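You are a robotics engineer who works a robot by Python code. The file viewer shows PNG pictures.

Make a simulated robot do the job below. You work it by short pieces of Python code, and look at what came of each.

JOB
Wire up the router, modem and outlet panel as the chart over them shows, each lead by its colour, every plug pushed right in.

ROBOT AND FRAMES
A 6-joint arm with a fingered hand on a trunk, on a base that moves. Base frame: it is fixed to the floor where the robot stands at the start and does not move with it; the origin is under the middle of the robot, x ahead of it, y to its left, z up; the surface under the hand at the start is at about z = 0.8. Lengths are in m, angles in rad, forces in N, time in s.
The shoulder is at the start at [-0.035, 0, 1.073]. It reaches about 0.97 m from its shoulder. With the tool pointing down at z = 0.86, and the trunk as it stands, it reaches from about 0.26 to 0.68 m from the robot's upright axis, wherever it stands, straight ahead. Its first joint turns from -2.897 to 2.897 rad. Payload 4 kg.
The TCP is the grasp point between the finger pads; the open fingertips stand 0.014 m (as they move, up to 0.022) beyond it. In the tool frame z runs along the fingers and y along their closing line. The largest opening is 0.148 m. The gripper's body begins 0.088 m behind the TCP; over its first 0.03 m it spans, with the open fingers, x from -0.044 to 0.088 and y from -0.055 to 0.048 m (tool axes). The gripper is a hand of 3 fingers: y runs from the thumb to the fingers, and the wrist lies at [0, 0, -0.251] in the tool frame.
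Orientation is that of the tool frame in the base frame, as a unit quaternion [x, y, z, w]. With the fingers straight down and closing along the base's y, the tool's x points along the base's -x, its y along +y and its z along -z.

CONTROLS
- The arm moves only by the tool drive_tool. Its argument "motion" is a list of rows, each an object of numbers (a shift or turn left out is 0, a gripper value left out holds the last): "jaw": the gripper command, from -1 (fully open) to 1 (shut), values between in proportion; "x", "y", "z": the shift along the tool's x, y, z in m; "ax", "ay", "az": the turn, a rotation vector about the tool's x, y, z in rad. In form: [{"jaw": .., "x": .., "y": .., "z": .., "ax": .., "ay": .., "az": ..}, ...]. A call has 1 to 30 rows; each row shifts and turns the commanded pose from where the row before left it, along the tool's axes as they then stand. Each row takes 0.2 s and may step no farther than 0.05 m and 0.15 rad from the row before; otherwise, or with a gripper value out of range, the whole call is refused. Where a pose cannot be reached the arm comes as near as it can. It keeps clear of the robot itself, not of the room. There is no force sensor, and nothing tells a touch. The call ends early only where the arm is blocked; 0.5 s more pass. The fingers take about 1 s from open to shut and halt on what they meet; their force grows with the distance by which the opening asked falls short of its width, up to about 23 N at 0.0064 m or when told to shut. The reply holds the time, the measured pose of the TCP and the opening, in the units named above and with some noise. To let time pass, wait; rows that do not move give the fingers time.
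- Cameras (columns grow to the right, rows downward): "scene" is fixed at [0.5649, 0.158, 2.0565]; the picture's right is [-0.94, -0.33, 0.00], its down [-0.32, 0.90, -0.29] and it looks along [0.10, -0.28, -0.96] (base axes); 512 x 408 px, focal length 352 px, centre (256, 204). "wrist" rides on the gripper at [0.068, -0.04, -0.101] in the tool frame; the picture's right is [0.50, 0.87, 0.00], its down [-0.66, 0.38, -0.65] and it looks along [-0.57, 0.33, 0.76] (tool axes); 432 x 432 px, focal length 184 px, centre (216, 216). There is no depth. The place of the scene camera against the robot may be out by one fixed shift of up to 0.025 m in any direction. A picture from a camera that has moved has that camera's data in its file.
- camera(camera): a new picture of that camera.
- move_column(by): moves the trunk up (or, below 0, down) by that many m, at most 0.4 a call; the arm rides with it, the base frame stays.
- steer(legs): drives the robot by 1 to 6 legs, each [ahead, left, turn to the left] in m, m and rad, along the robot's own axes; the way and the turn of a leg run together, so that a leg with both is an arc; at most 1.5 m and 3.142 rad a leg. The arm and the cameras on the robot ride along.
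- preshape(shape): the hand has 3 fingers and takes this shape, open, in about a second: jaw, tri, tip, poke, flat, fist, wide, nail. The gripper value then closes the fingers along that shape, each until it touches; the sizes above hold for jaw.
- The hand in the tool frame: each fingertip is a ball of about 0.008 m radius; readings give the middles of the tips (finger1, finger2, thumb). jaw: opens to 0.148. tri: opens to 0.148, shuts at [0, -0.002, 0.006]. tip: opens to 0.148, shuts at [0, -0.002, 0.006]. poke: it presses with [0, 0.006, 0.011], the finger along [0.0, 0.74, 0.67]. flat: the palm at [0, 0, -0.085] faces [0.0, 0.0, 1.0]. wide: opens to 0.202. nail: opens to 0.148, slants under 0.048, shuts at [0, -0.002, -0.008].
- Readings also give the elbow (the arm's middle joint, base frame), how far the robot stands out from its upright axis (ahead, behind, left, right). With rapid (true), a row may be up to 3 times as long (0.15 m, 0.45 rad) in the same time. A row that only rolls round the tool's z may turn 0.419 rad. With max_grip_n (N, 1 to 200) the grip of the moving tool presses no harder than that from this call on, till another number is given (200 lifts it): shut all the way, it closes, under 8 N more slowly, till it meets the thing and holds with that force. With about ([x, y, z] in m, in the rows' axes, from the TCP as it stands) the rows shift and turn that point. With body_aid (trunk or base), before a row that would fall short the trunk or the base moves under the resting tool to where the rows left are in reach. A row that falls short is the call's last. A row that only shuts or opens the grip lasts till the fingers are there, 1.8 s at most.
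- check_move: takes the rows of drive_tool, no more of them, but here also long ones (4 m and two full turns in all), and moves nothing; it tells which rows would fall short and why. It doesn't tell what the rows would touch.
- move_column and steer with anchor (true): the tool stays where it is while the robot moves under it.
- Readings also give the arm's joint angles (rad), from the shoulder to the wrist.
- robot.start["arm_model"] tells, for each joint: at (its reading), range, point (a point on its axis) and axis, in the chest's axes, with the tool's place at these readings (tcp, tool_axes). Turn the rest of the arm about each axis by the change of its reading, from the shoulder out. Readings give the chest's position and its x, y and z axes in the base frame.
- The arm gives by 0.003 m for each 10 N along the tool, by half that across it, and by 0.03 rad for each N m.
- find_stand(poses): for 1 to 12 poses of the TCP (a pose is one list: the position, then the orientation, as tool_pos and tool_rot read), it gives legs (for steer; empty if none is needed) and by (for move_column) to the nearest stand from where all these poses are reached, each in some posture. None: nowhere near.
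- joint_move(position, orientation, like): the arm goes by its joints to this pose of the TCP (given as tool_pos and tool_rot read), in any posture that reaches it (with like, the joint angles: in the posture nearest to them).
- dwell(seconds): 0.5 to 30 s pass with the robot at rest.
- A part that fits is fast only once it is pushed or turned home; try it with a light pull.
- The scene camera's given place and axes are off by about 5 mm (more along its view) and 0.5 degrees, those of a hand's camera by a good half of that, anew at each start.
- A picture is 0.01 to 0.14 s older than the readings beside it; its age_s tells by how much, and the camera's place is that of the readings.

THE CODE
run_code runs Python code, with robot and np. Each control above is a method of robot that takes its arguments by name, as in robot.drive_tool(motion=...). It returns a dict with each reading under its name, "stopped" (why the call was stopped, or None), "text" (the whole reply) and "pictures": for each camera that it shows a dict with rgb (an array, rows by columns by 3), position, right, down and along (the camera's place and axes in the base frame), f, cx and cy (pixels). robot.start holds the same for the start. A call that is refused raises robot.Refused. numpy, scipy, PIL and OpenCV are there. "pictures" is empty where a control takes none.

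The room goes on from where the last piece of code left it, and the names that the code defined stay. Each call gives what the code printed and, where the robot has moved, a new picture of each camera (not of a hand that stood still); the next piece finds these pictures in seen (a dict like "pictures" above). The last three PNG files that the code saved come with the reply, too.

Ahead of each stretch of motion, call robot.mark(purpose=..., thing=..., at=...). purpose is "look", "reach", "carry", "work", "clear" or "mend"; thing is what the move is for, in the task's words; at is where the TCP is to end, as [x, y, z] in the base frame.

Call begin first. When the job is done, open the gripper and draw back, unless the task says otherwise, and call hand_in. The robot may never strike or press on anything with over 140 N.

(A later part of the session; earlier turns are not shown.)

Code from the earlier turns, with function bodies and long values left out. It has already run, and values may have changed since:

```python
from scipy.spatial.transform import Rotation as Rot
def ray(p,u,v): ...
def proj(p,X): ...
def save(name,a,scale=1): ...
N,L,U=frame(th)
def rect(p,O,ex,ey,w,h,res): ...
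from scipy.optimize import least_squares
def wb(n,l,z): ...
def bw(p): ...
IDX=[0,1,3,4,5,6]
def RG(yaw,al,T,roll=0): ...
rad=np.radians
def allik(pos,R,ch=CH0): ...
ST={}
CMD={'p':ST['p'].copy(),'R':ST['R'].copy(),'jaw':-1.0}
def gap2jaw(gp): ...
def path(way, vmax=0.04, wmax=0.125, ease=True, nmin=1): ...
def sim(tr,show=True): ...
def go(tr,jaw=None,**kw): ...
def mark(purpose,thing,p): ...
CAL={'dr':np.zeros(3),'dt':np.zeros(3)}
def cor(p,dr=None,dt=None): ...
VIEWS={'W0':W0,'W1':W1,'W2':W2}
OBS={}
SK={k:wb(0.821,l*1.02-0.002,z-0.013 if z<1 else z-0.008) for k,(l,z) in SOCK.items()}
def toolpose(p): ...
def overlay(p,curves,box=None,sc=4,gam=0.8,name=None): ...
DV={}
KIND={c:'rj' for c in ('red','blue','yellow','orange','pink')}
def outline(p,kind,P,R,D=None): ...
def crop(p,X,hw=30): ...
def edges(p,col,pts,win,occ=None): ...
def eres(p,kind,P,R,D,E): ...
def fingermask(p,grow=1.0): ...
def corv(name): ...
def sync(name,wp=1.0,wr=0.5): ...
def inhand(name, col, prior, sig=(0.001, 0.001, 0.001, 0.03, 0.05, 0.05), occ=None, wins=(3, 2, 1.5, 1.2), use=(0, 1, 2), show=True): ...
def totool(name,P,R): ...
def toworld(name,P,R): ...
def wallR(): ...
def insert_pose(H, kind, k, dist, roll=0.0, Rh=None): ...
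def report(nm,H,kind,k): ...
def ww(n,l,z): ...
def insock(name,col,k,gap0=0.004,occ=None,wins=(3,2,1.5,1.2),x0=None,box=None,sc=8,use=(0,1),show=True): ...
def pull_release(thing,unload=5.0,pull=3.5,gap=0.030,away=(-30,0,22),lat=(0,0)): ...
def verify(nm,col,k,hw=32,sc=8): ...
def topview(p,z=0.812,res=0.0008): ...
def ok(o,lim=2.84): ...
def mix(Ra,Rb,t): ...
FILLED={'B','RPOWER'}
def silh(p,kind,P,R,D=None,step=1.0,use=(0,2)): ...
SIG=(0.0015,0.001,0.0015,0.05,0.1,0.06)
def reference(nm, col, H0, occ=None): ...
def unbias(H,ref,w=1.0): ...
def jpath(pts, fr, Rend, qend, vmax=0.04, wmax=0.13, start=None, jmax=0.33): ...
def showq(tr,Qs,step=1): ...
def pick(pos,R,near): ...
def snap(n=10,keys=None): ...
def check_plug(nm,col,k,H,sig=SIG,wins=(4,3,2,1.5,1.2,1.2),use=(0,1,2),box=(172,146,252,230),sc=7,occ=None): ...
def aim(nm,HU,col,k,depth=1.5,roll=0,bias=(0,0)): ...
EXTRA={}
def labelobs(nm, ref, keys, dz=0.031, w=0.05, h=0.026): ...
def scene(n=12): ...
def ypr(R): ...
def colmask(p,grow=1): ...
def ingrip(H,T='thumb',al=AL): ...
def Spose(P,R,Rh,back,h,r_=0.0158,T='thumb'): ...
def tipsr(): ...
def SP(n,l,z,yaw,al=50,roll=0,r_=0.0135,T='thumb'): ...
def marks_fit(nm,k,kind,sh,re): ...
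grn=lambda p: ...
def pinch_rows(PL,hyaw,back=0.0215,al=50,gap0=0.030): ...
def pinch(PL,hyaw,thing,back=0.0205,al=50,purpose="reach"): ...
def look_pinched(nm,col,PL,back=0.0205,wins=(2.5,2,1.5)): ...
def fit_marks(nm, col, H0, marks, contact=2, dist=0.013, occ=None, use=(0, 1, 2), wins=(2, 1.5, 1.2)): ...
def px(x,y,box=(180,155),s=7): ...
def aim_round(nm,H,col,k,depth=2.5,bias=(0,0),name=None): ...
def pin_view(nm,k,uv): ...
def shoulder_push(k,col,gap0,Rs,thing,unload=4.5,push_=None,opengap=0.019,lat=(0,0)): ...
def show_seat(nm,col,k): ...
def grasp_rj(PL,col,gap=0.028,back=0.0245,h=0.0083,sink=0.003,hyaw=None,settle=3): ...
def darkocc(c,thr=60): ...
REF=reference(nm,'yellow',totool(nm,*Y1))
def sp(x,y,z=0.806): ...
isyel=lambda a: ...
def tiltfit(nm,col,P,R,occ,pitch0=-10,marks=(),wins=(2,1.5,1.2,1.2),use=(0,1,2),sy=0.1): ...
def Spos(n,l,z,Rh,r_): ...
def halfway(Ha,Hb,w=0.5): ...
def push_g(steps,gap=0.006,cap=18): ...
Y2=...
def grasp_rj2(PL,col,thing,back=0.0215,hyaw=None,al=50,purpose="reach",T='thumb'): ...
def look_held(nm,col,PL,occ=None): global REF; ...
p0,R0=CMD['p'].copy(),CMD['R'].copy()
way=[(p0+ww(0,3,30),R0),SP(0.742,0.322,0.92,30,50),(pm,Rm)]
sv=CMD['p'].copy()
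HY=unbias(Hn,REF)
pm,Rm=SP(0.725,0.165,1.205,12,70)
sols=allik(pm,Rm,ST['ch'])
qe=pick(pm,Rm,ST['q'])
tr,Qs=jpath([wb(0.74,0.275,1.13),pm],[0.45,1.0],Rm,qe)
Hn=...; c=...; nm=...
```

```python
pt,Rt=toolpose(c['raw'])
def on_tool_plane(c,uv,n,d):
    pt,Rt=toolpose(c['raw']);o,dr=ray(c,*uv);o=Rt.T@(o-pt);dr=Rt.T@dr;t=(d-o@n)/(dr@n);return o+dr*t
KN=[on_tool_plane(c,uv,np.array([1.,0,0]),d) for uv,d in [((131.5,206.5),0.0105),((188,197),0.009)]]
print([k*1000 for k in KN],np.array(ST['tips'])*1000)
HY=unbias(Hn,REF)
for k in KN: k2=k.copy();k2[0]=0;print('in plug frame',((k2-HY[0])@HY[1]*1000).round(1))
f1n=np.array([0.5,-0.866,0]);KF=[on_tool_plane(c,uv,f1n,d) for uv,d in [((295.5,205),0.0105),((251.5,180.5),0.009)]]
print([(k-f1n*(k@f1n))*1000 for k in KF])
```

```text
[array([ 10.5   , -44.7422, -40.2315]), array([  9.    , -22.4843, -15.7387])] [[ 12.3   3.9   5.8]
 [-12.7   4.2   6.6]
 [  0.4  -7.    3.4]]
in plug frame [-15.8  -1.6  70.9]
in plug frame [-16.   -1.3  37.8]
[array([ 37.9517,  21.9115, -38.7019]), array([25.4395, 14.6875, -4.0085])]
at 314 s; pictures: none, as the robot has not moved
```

```python
sync(nm)
pe,Re=insert_pose(HY,'rj','1',0.016)
sols=allik(pe,Re,ST['ch']);print([q[IDX].round(2).tolist() for q in sols])
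qe=pick(pe,Re,np.array([0.43,0.6,0,1.62,-1.6,-0.3,-1.8]))
pts=[wb(0.685,0.02,1.19),wb(0.645,-0.13,1.10),wb(0.665,-0.19,1.0),wb(0.725,-0.18,0.958),pe]
tr,Qs=jpath(pts,[0.3,0.65,0.85,0.96,1.0],Re,qe);showq(tr,Qs);print(ok(sim(tr,False)))
```

```text
sync mm [-1.0104  0.9673  0.4106] deg [-0.26 -0.1   0.17]
[[0.41, 0.61, 1.5, -2.03, -0.37, -1.35], [0.41, 0.61, 1.5, 1.11, 0.37, 1.8]]
[-0.11 -0.    1.92 -0.37 -0.17 -2.83] [0.716 0.144 1.213] wrist [0.48 0.1  1.3 ] z [ 0.92  0.17 -0.34]
[-0.04 -0.03  1.96 -0.51 -0.19 -2.71] [0.706 0.106 1.209] wrist [0.47 0.07 1.3 ] z [ 0.93  0.13 -0.35]
[ 0.04 -0.05  2.   -0.64 -0.21 -2.59] [0.697 0.068 1.202] wrist [0.46 0.05 1.29] z [ 0.93  0.09 -0.37]
[ 0.12 -0.06  2.02 -0.78 -0.22 -2.46] [0.688 0.03  1.193] wrist [0.46 0.02 1.29] z [ 0.92  0.05 -0.39]
[ 0.19 -0.06  2.04 -0.92 -0.24 -2.34] [ 0.677 -0.006  1.181] wrist [ 0.45 -0.01  1.29] z [ 0.91  0.   -0.42]
[ 0.27 -0.06  2.06 -1.05 -0.25 -2.22] [ 0.664 -0.041  1.166] wrist [ 0.44 -0.03  1.28] z [ 0.89 -0.03 -0.45]
[ 0.34 -0.04  2.07 -1.18 -0.27 -2.11] [ 0.653 -0.074  1.146] wrist [ 0.43 -0.06  1.27] z [ 0.87 -0.07 -0.49]
[ 0.4  -0.    2.07 -1.31 -0.29 -1.99] [ 0.645 -0.105  1.123] wrist [ 0.43 -0.08  1.26] z [ 0.84 -0.09 -0.54]
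[ 0.45  0.07  2.03 -1.44 -0.3  -1.87] [ 0.646 -0.134  1.096] wrist [ 0.44 -0.11  1.24] z [ 0.8  -0.1  -0.59]
[ 0.49  0.15  1.97 -1.56 -0.31 -1.77] [ 0.652 -0.158  1.065] wrist [ 0.46 -0.13  1.22] z [ 0.77 -0.1  -0.63]
[ 0.51  0.24  1.91 -1.66 -0.33 -1.68] [ 0.659 -0.179  1.032] wrist [ 0.48 -0.15  1.2 ] z [ 0.73 -0.1  -0.68]
[ 0.52  0.34  1.84 -1.79 -0.34 -1.56] [ 0.667 -0.19   0.995] wrist [ 0.5  -0.17  1.18] z [ 0.68 -0.08 -0.73]
[ 0.49  0.44  1.73 -1.9  -0.36 -1.46] [ 0.698 -0.185  0.972] wrist [ 0.53 -0.17  1.16] z [ 0.67 -0.04 -0.74]
[ 0.45  0.53  1.61 -1.98 -0.36 -1.39] [ 0.733 -0.178  0.953] wrist [ 0.57 -0.17  1.14] z [ 0.67 -0.02 -0.75]
[ 0.43  0.59  1.54 -2.02 -0.37 -1.36] [ 0.756 -0.168  0.941] wrist [ 0.59 -0.17  1.13] z [ 0.67  0.   -0.75]
[ 0.41  0.61  1.5  -2.03 -0.37 -1.35] [ 0.765 -0.163  0.936] wrist [ 0.6  -0.17  1.12] z [ 0.67  0.01 -0.74]
True
at 314 s; pictures: none, as the robot has not moved
```

```python
go(tr[:9]);tipsr()
sc=scene(4);save('a.png',topview(sc,0.83))
nm=snap(3);save('b.png',corv(nm)['rgb'],2)
```

```text
t 316.1 at [ 0.6439 -0.134   1.0944] err mm [-1.9431 -0.5298 -1.7942] rot err deg [ 0.32 -0.1  -0.06] gap 0.0116 q [ 0.457  0.065  2.035 -1.44  -0.307 -1.873]
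gap 0.0116 r [13.9 14.6  8.1] z [6.6 6.6 2.8]
W155 sockets ['3']
at 320 s; pictures: scene, wrist, a.png, b.png
```

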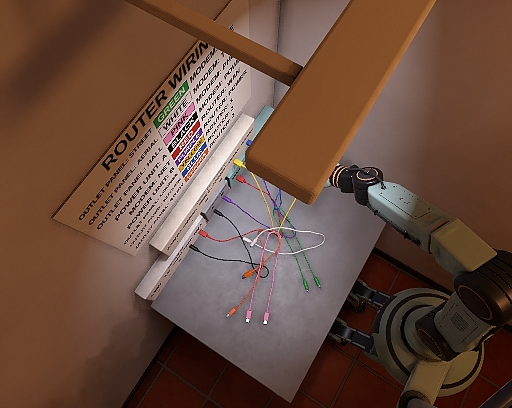

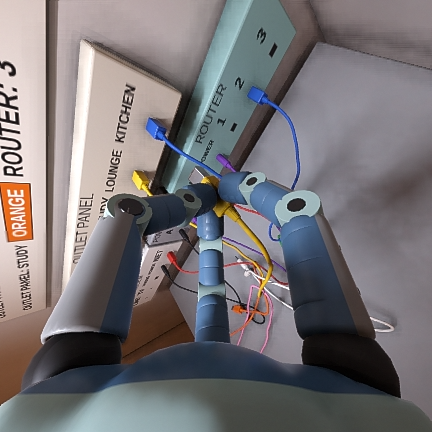

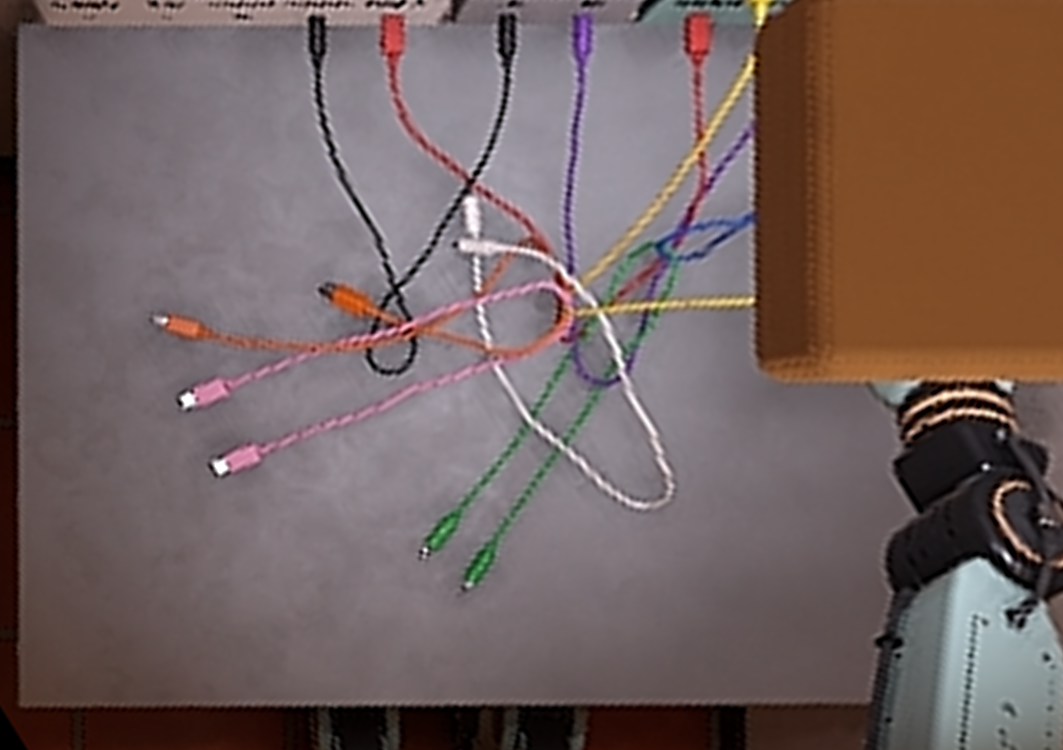

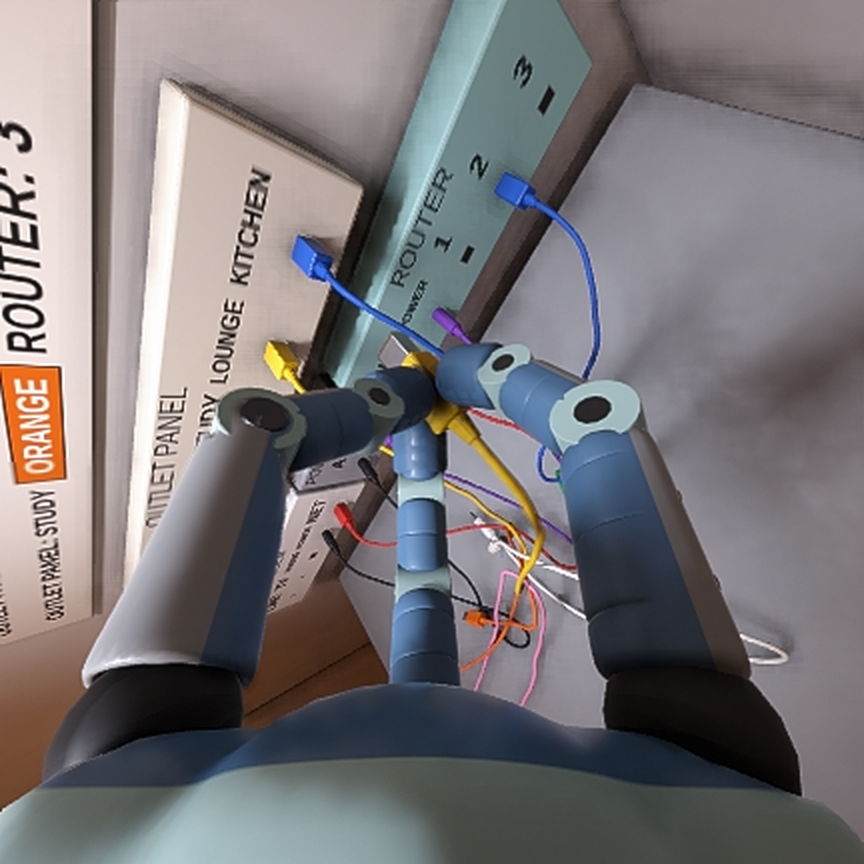

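```python
import inspect
o=sim(tr[9:]);print(bw(CMD['p']),CMD['jaw'])
```

```text
[[ 0.49  0.15  1.97 -1.56 -0.31 -1.77  0.    0.65 -0.16  1.07  0.46 -0.13  1.22]
 [ 0.51  0.25  1.91 -1.66 -0.33 -1.68  0.    0.66 -0.18  1.03  0.48 -0.15  1.2 ]
 [ 0.52  0.34  1.84 -1.79 -0.34 -1.56  0.    0.67 -0.19  1.    0.5  -0.17  1.18]
 [ 0.49  0.44  1.73 -1.9  -0.36 -1.46  0.    0.7  -0.19  0.97  0.53 -0.17  1.16]
 [ 0.45  0.53  1.61 -1.98 -0.36 -1.39  0.    0.73 -0.18  0.95  0.57 -0.17  1.14]
 [ 0.43  0.59  1.53 -2.02 -0.37 -1.36  0.    0.76 -0.17  0.94  0.59 -0.17  1.13]
 [ 0.41  0.61  1.5  -2.03 -0.37 -1.35  0.    0.77 -0.16  0.94  0.6  -0.17  1.12]]
[ 0.6458 -0.1335  1.0962] 0.8918918918918919
at 320 s; pictures: none, as the robot has not moved
```

```python
mark("carry","yellow lead's second plug to router socket 1",pe)
r=go(tr[9:]);tipsr()
```

```text
t 322.8 at [ 0.7649 -0.1633  0.934 ] err mm [-0.4601 -0.1408 -2.0093] rot err deg [ 0.08  0.26 -0.03] gap 0.0111 q [ 0.414  0.613  1.504 -2.04  -0.372 -1.337]
gap 0.0111 r [14.7 13.   7.6] z [6.5 6.9 3. ]
at 323 s; pictures: scene, wrist
```

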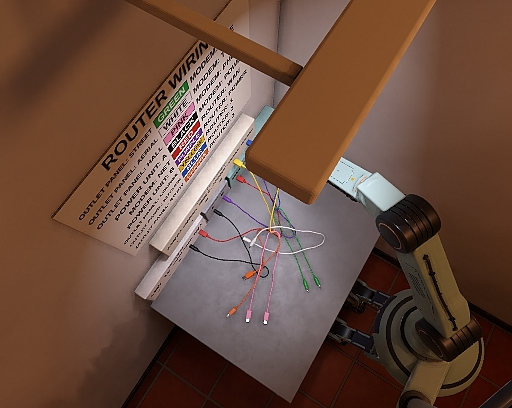

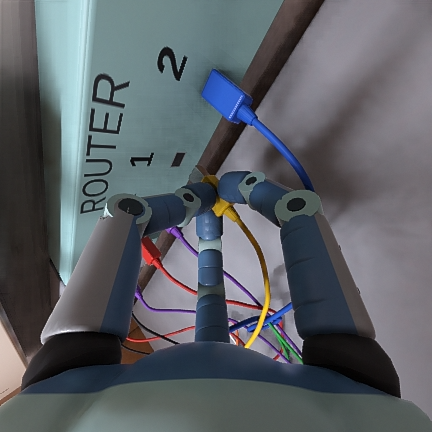

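```python
nm=snap(12);print(nm,[b for a,b in OBS if a==nm])
Hn2,HU=check_plug(nm,'yellow','1',Hn)
ingrip(HU)
```

```text
W156 sockets ['1']
W156 ['1']
in hand: shift mm [ 0.47  0.45 -1.06] roll,pitchdown,yaw deg [ 0.8 -3.4 -3.8] n 109 rms px 0.25
W156 tip-socket mm (in,left,up) [-16.5   -2.64  -1.32] yaw,pitch up,roll deg [-3.9  3.1  0.9]
plug vs hand: yaw,pitch up,roll [-3.9 11.5  0.9]  S in plug frame mm [-24.8  -1.8   2.6]  tips [[-20.0, -15.7, 4.9], [-20.9, 11.1, 4.9], [-14.2, -0.9, 14.7]]
at 323 s; pictures: a.png
```

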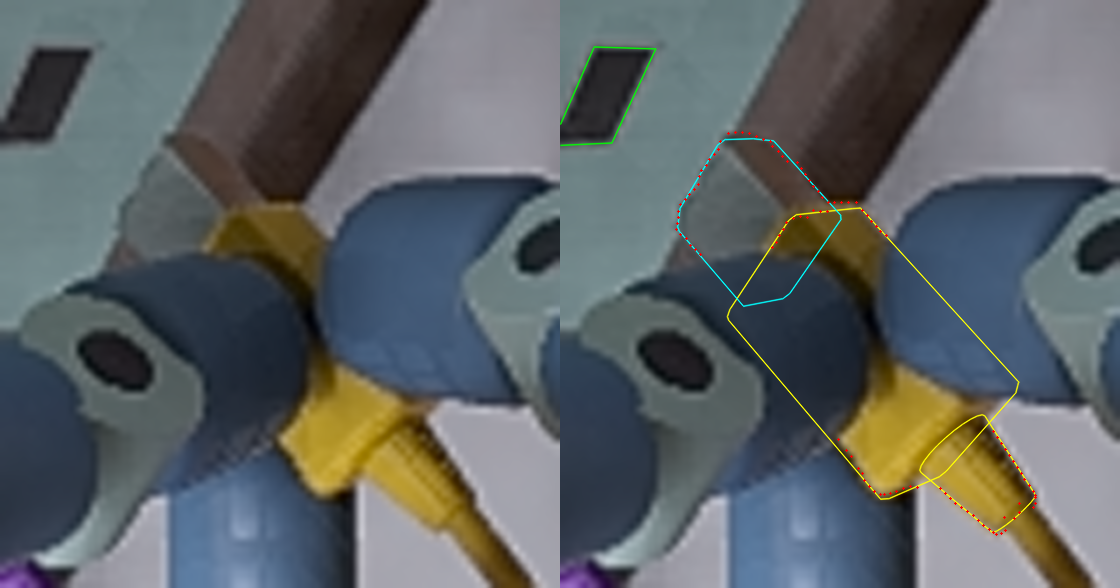

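```python
HU=halfway(Hn2,unbias(Hn2,REF));report(nm,HU,'rj','1');report(nm,Hn2,'rj','1')
aim(nm,HU,'yellow','1',depth=2)
nm=snap(10);Hn3,HU3=check_plug(nm,'yellow','1',Hn2);report(nm,halfway(Hn3,HU3),'rj','1');tipsr()
```

```text
W156 tip-socket mm (in,left,up) [-16.71  -2.56  -1.71] yaw,pitch up,roll deg [-3.2  1.7  0.9]
W156 tip-socket mm (in,left,up) [-16.93  -2.47  -2.1 ] yaw,pitch up,roll deg [-2.5  0.2  0.9]
sync mm [-0.8166 -0.8409 -2.0667] deg [ 0.11  0.27 -0.06]
t 323.9 at [ 0.7831 -0.162   0.9383] err mm [-0.4241  1.1022  1.6022] rot err deg [ 0.08 -0.14 -0.21] gap 0.0096 q [ 0.407  0.658  1.386 -2.243 -0.438 -1.171]
W157 sockets []
in hand: shift mm [-0.09  0.33 -0.62] roll,pitchdown,yaw deg [-1.1  1.6 -0.2] n 103 rms px 0.22
W157 tip-socket mm (in,left,up) [ 1.05 -0.6  -0.77] yaw,pitch up,roll deg [-0.9 -0.  -1.2]
W157 tip-socket mm (in,left,up) [ 0.82 -0.54 -1.15] yaw,pitch up,roll deg [-0.3 -1.5 -1.2]
gap 0.0096 r [14.1 14.   7.6] z [6.5 6.2 3. ]
at 324 s; pictures: scene, wrist, a.png
```

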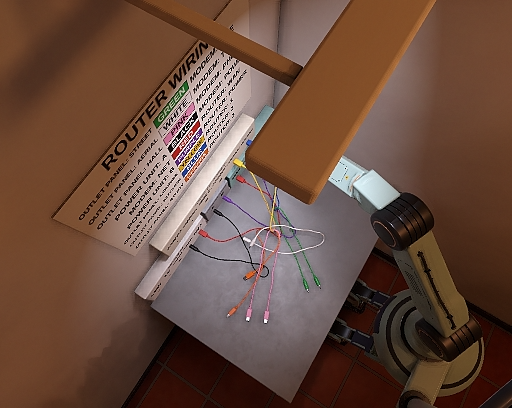

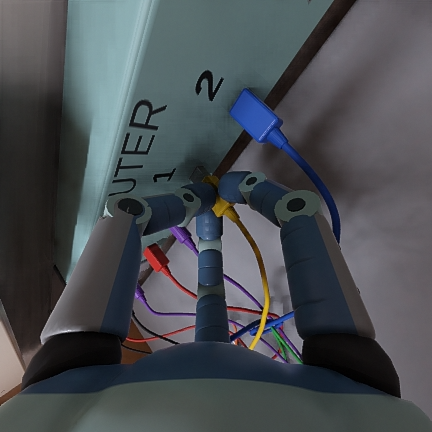

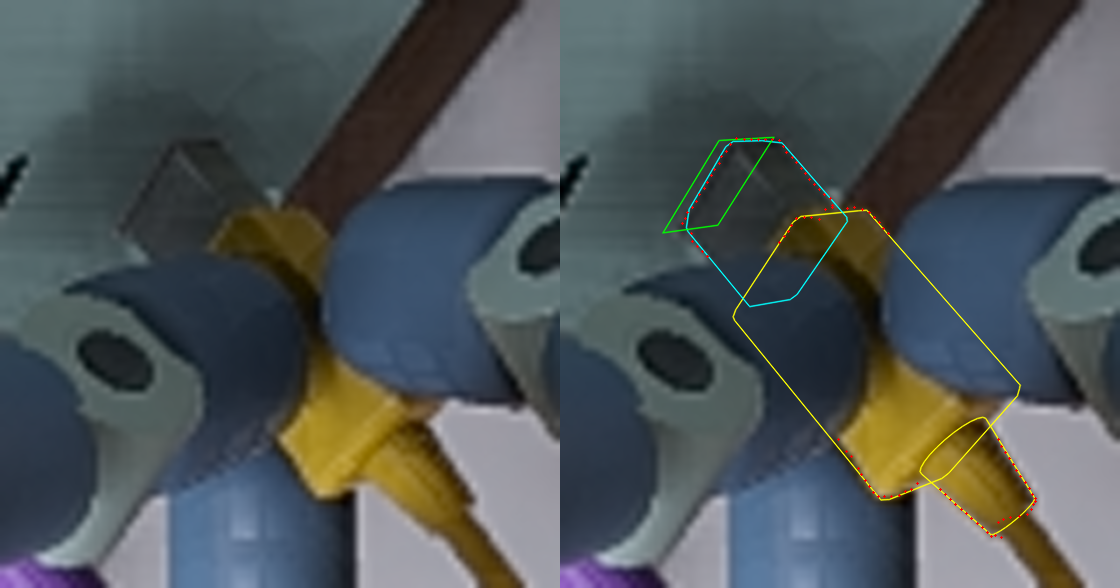

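```python
print(labelobs(nm,'W156',['1','2']))
Hn3,HU3=check_plug(nm,'yellow','1',Hn2,box=(180,155,230,205),sc=11);report(nm,halfway(Hn3,HU3),'rj','1')
c=corv(nm);box=(180,155,230,205)
save('b.png',overlay(c,[],box,16,gam=0.5))
```

```text
label 2 poor 0.56
1
in hand: shift mm [-0.09  0.34 -0.63] roll,pitchdown,yaw deg [-1.1  1.6 -0.2] n 103 rms px 0.22
W157 tip-socket mm (in,left,up) [ 1.86 -0.23  0.16] yaw,pitch up,roll deg [-0.9 -0.  -1.2]
W157 tip-socket mm (in,left,up) [ 1.63 -0.17 -0.23] yaw,pitch up,roll deg [-0.3 -1.5 -1.2]
at 324 s; pictures: a.png, b.png
```

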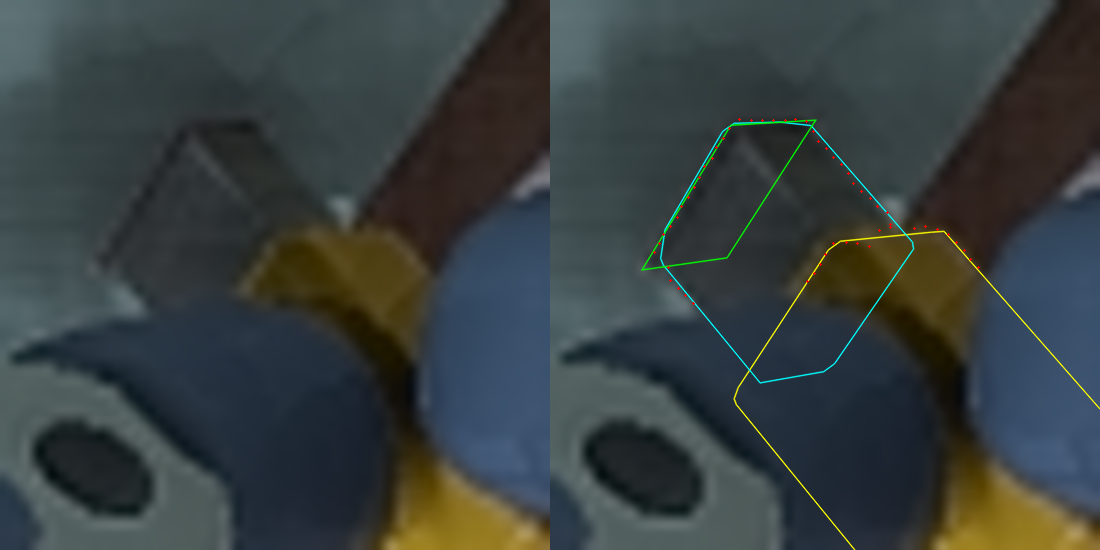

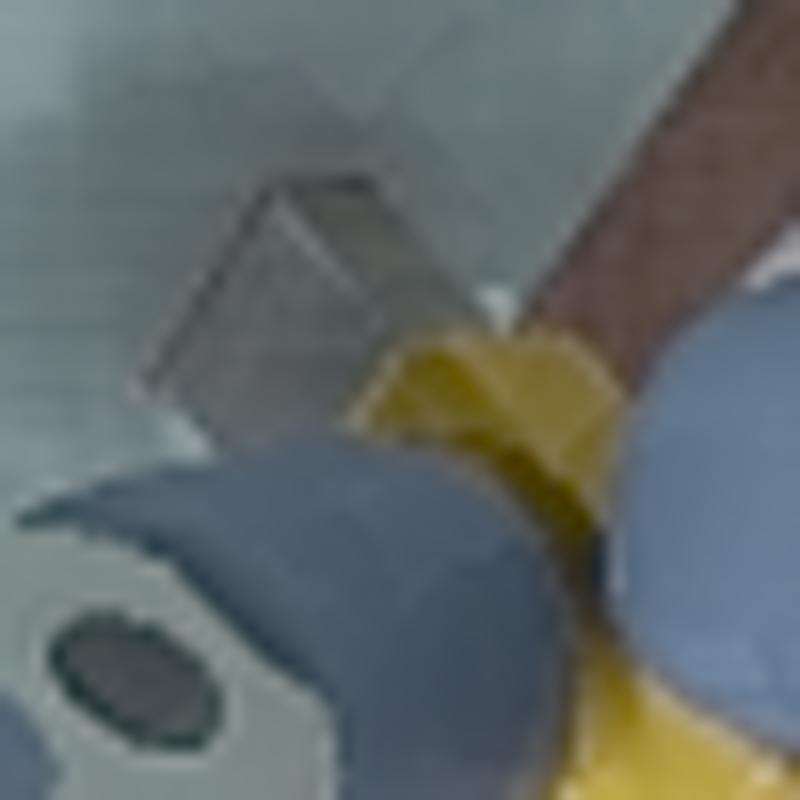

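```python
push_g([(0.5,0,0.2),(3,0,0.6),(8,0,1.0),(13,0,1.2),(17.5,0,1.2)])
nm=snap(10);print(labelobs(nm,'W156',['1']));show_seat(nm,'yellow','1');tipsr()
x,P_,R_,im=insock(nm,'yellow','1',gap0=0.001);save('b.png',im)
```

```text
t 325.8 at [ 0.7962 -0.1623  0.9398] err mm [-4.8073  0.5784  1.9022] rot err deg [-0.06  0.05  0.1 ] gap 0.0091 q [ 0.396  0.691  1.312 -2.323 -0.461 -1.08 ]
W158 sockets []
label 1 poor 0.73
0
[array([-18.8, -13.6,   7.9]), array([-20.5,  12.7,   7.6]), array([-18.3,  -0.4,  15.4])]
sync mm [-4.3328  0.6169  2.2853] deg [-0.03  0.12  0.04]
gap 0.0091 r [13.7 14.   1.6] z [6.2 6.2 1.2]
W158 1 gap mm 1.26 +- 0.3 yaw,pitch up [-0.8 -6.8] [1.6 2.5] off [0.17 0.18] n 60 rms 0.23
at 326 s; pictures: scene, wrist, a.png, b.png
```

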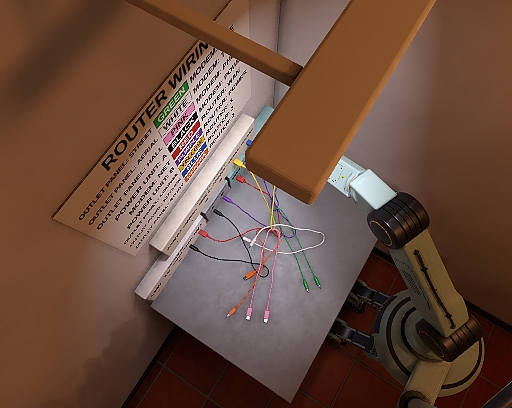

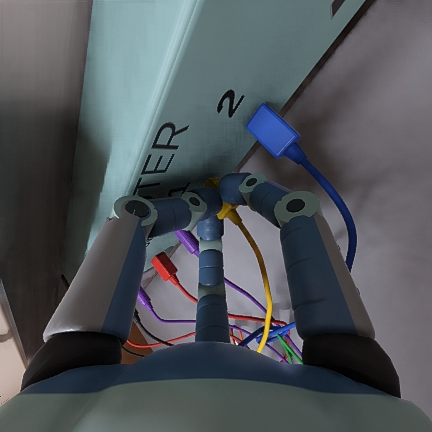

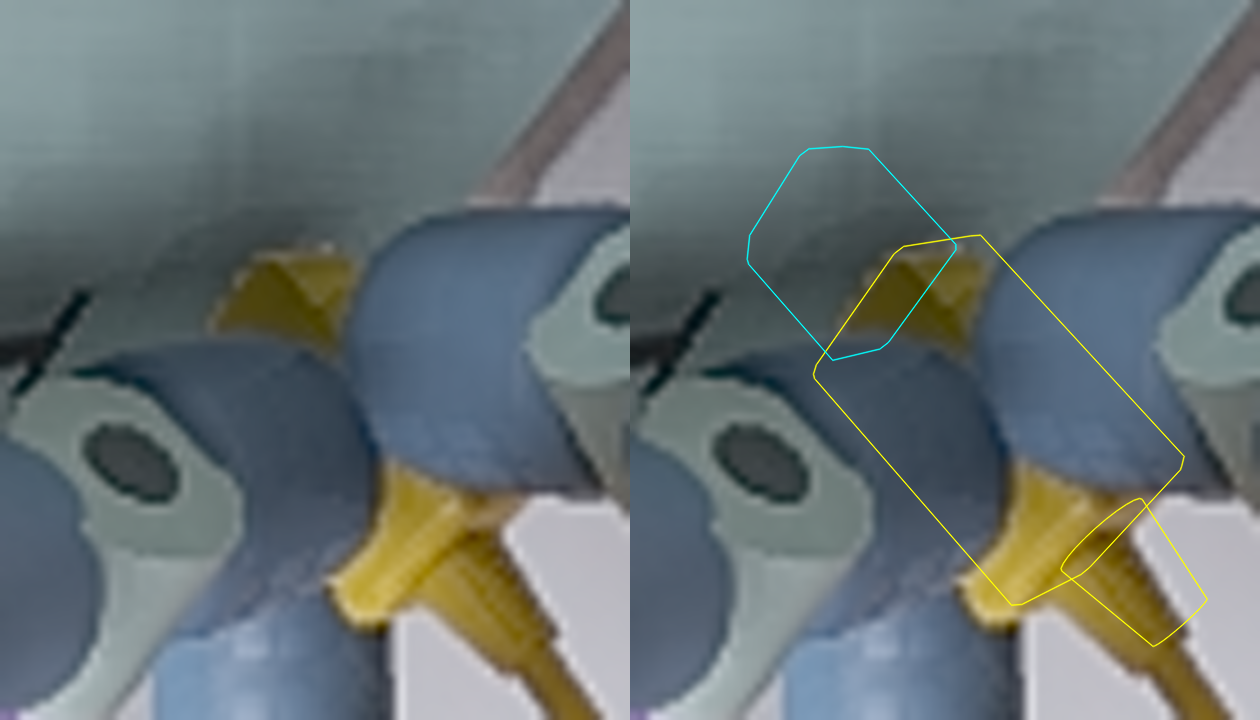

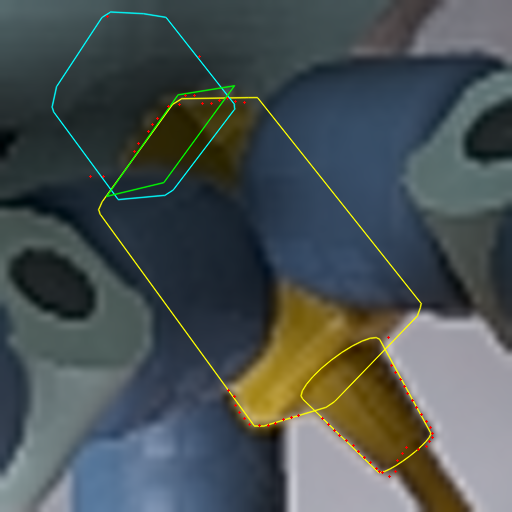

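```python
push_g([(0.8,0,-1.4)])
pull_release("yellow plug in router socket 1",5.0,3.0,lat=(0,-0.3))
nm=snap(10);print(labelobs(nm,'W156',['1','2']))
x,P_,R_,im=insock(nm,'yellow','1',gap0=0.001);save('a.png',np.hstack([verify(nm,'yellow','1'),im]))
```

```text
t 326.6 at [ 0.7983 -0.161   0.938 ] err mm [-3.544   1.8652  1.5022] rot err deg [-0.18  0.01 -0.03] gap 0.0101 q [ 0.396  0.693  1.312 -2.321 -0.457 -1.082]
t 327.5 at [ 0.7948 -0.1619  0.9377] err mm [0.969  1.0291 1.5022] rot err deg [-0.1  -0.32 -0.11] gap 0.0095 q [ 0.4    0.682  1.337 -2.279 -0.445 -1.124]
t 328.6 at [ 0.7629 -0.161   0.9601] err mm [-0.9382  2.1729  1.9022] rot err deg [-0.12 -0.17 -0.11] gap 0.0296 q [ 0.421  0.578  1.47  -2.222 -0.443 -1.203]
W159 sockets []
label 2 poor 0.62
1
W159 1 gap mm 1.21 +- 0.3 yaw,pitch up [ 1.3 -5.6] [0.7 1.3] off [0.33 0.32] n 118 rms 0.2
at 329 s; pictures: scene, wrist, a.png
```

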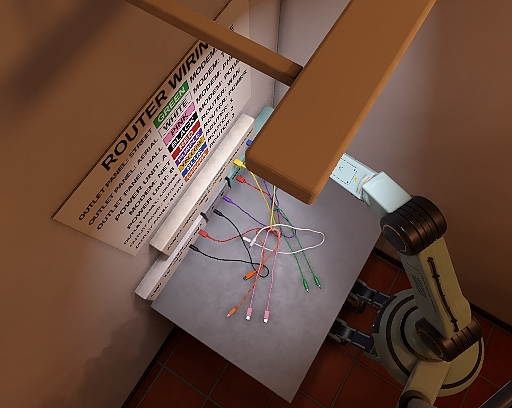

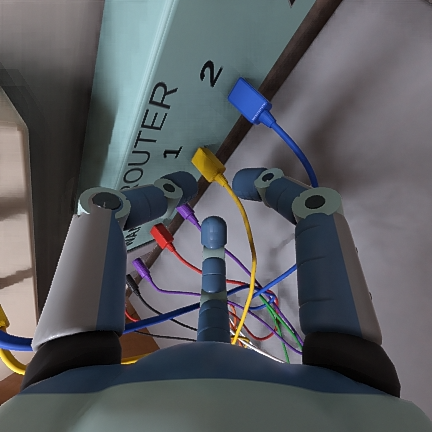

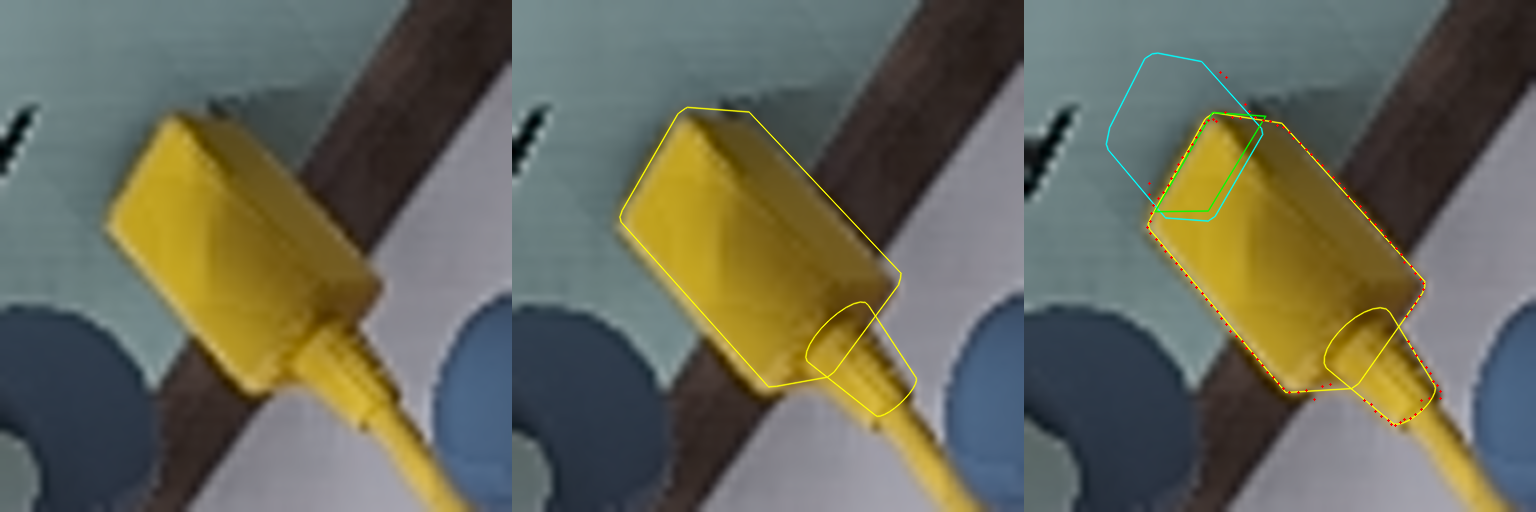

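```python
c=corv(nm)
x,P_,R_,im=insock(nm,'blue','2',gap0=0.001,occ=fingermask(c))
x,P_,R_,im2=insock(nm,'red','WAN',gap0=0.001)
save('a.png',np.hstack([verify(nm,'blue','2'),im]))
save('b.png',np.hstack([overlay(c,[],(188,138,218,168),20,gam=0.6),overlay(c,[],(224,70,254,100),20,gam=0.6)]))
print(DV.get(nm),DV.get('W156'))
```

```text
W159 2 gap mm 2.64 +- 0.29 yaw,pitch up [ -0.1 -12.6] [0.2 0.9] off [0.18 0.12] n 141 rms 0.27
W159 WAN gap mm 0.18 +- 0.31 yaw,pitch up [0.6 0.3] [2.2 1.7] off [0.02 0.06] n 88 rms 0.21
[ 0.0001 -0.0001 -0.     -0.0002 -0.0002 -0.0001] [-0.0003  0.0003  0.      0.0008  0.0008  0.0004]
at 329 s; pictures: a.png, b.png
```

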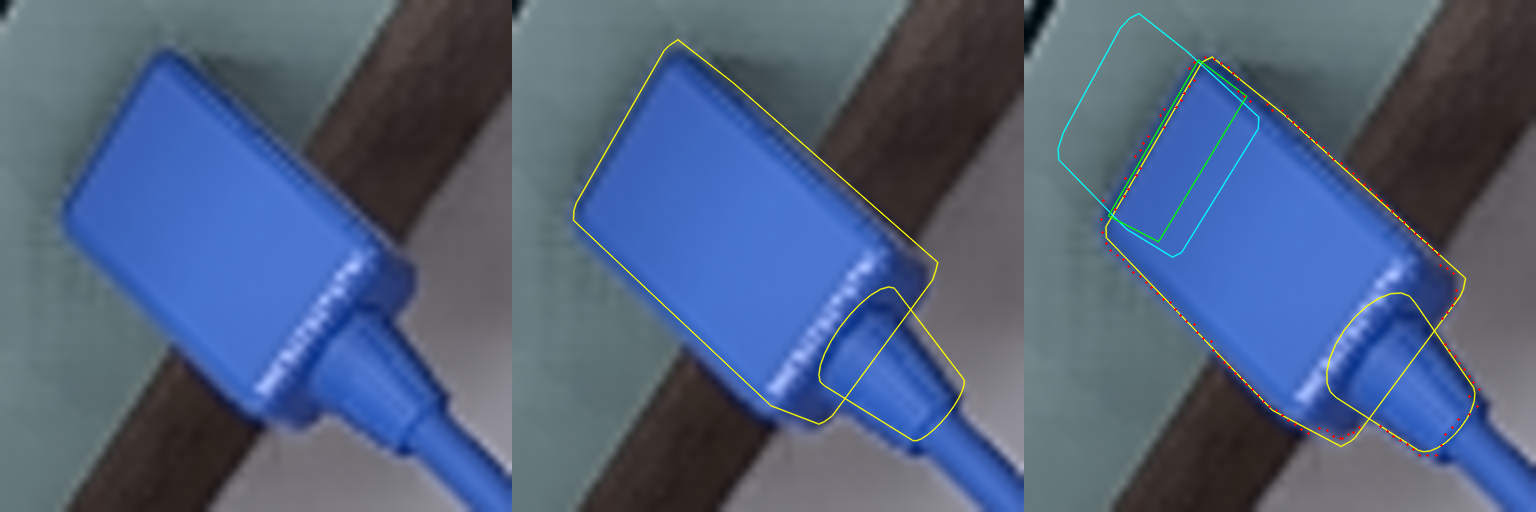

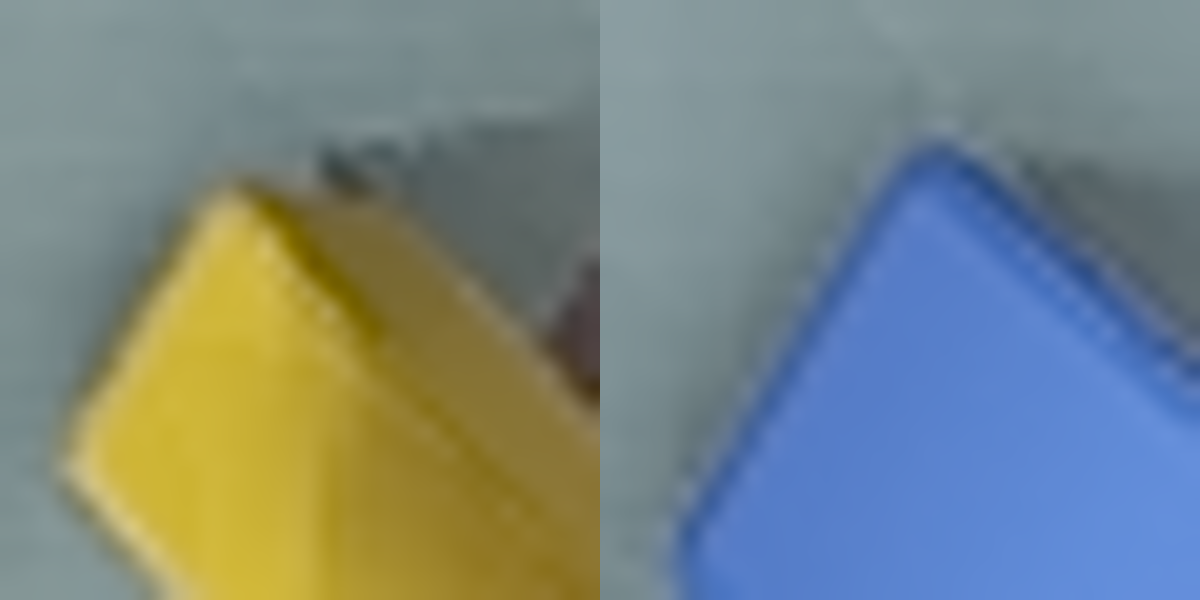

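```python
def seats(nm,items,anchor=(),sc=7,show=True,sang=0.03):
    W_=wallR();n=len(items);x=np.zeros(6+5*n)
    sig=np.r_[[0.001]*3,[0.0015]*3,np.concatenate([[0.0003 if k in anchor else 0.004,sang,sang,0.0003,0.0003] for col,k in items])]
    pr=[(SK[b],OBS[(a,b)]) for a,b in OBS if a==nm]+EXTRA.get(nm,[])
    cam=lambda x:cor(VIEWS[nm],CAL['dr']+x[:3],CAL['dt']+x[3:6])
    def un(y,k):
        R=W_@Rot.from_euler('ZY',[y[1],-y[2]]).as_matrix();return SK[k]+W_[:,1]*y[3]+U*y[4]-R[:,0]*y[0],R
    c=corv(nm);occ={col:(colmask(c,1) if col!='blue' else fingermask(c)) for col,k in items}
    x[:6]=DV.get(nm,np.zeros(6))
    for win in (3,2,1.5,1.2):
        c=cam(x);Es=[edges(c,col,silh(c,KIND[col],*un(x[6+5*i:11+5*i],k),use=(0,)),win,occ[col]) for i,(col,k) in enumerate(items)]
        def f(x):
            c=cam(x);r=[eres(c,KIND[col],*un(x[6+5*i:11+5*i],k),None,Es[i])*0.6 for i,(col,k) in enumerate(items)]
            if pr: r.append(((proj(c,np.array([p[0] for p in pr]))-np.array([p[1] for p in pr]))/0.3).ravel())
            return np.r_[np.concatenate(r),x/sig]
        s=least_squares(f,x,x_scale=sig);x=s.x
    sd=np.sqrt(np.diag(np.linalg.inv(s.jac.T@s.jac)));c=cam(x);print('cam',(x[:6]*1000).round(2));ims=[]
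    for i,(col,k) in enumerate(items):
        y=x[6+5*i:11+5*i];print(k,col,'gap',(y[0]*1000).round(2),'+-',(sd[6+5*i]*1000).round(2),'yaw,pitch',np.degrees(y[1:3]).round(1),'n',len(Es[i]))
        P,R=un(y,k);ims.append(overlay(c,outline(c,KIND[col],P,R)[:1],crop(c,P-R[:,0]*0.014,28),sc))
    if show: save('a.png',np.hstack(ims))
    return x
x=seats(nm,[('blue','2'),('yellow','1'),('red','WAN')],anchor=('2','WAN'))
x=seats(nm,[('blue','2'),('yellow','1'),('red','WAN')],anchor=())
```

```text
cam [ 0.42  0.3  -0.25 -0.04  0.04 -1.54]
2 blue gap 0.3 +- 0.22 yaw,pitch [-0.7  1.3] n 114
1 yellow gap 0.65 +- 0.31 yaw,pitch [-0.4 -2. ] n 91
WAN red gap 0.11 +- 0.23 yaw,pitch [-0.4 -0.2] n 65
cam [ 0.25  0.21 -0.11  0.16  0.19 -1.56]
2 blue gap 1.05 +- 0.38 yaw,pitch [-0.4 -0.4] n 115
1 yellow gap 0.92 +- 0.36 yaw,pitch [-0.3 -1.9] n 91
WAN red gap 0.45 +- 0.38 yaw,pitch [-0.1 -0.4] n 65
at 329 s; pictures: a.png
```

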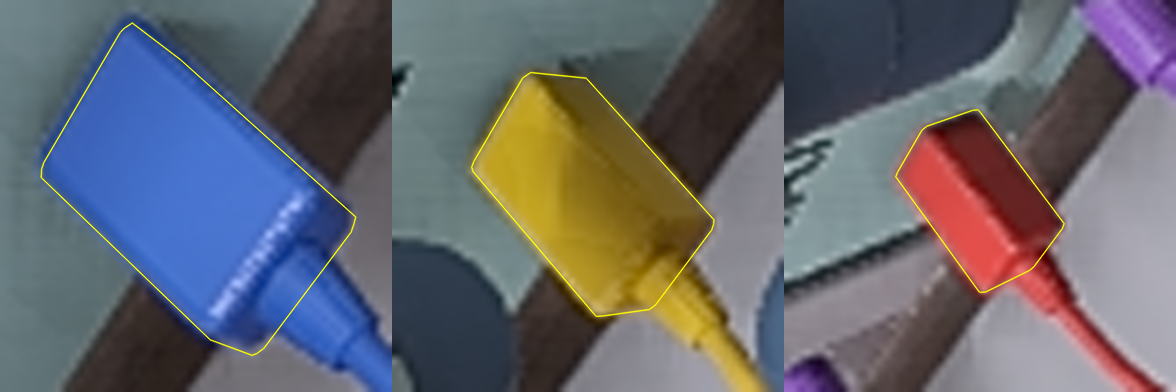

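```python
FILLED.add('1')
sc=scene(24);save('a.png',topview(sc))
im=rect(sc,wb(0.86,0.55,1.65),-L,-U,0.95,0.55,0.0008);save('b.png',im)
```

```text
at 329 s; pictures: a.png, b.png
```

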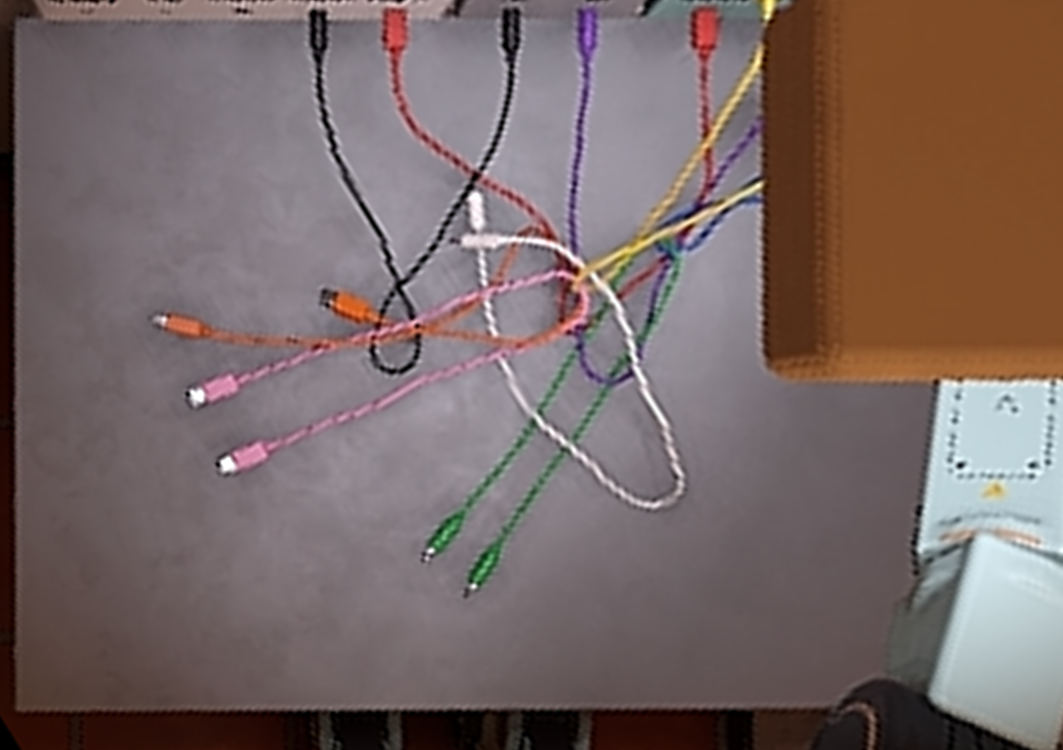

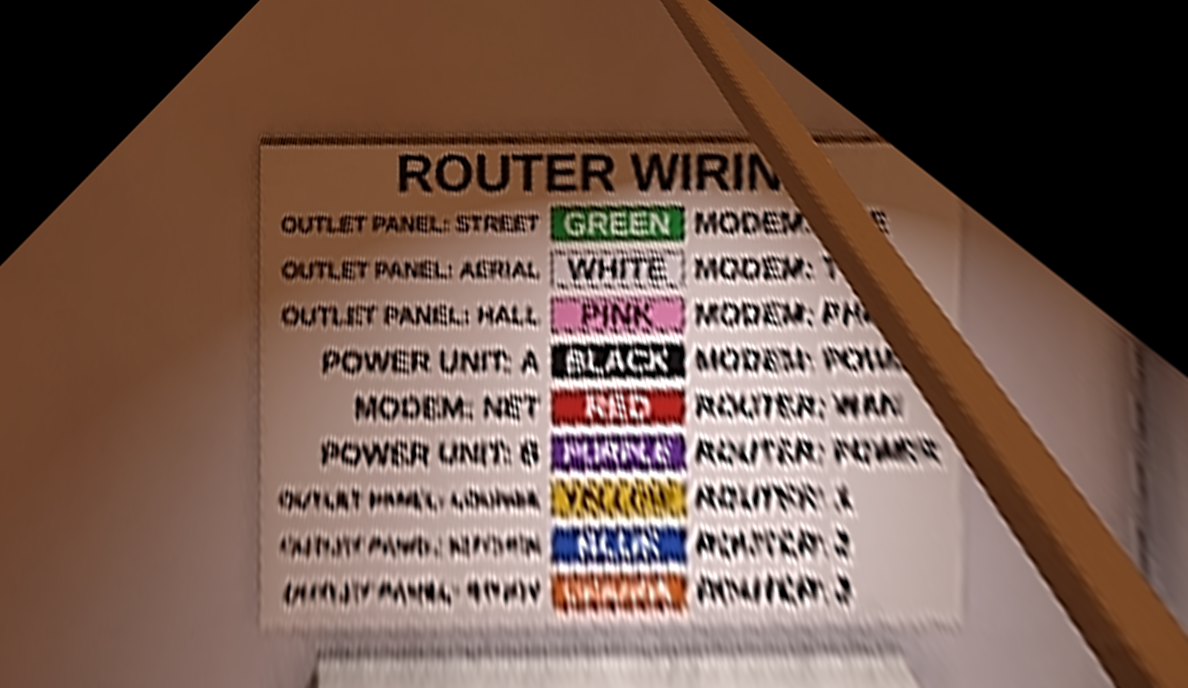

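```python
im=rect(sc,wb(0.73,0.38,0.812),-L,-N,0.50,0.30,0.0004);save('a.png',im)
c=corv('W159');save('b.png',overlay(c,[],(110,230,330,380),6,gam=0.8))
```

```text
at 329 s; pictures: a.png, b.png
```

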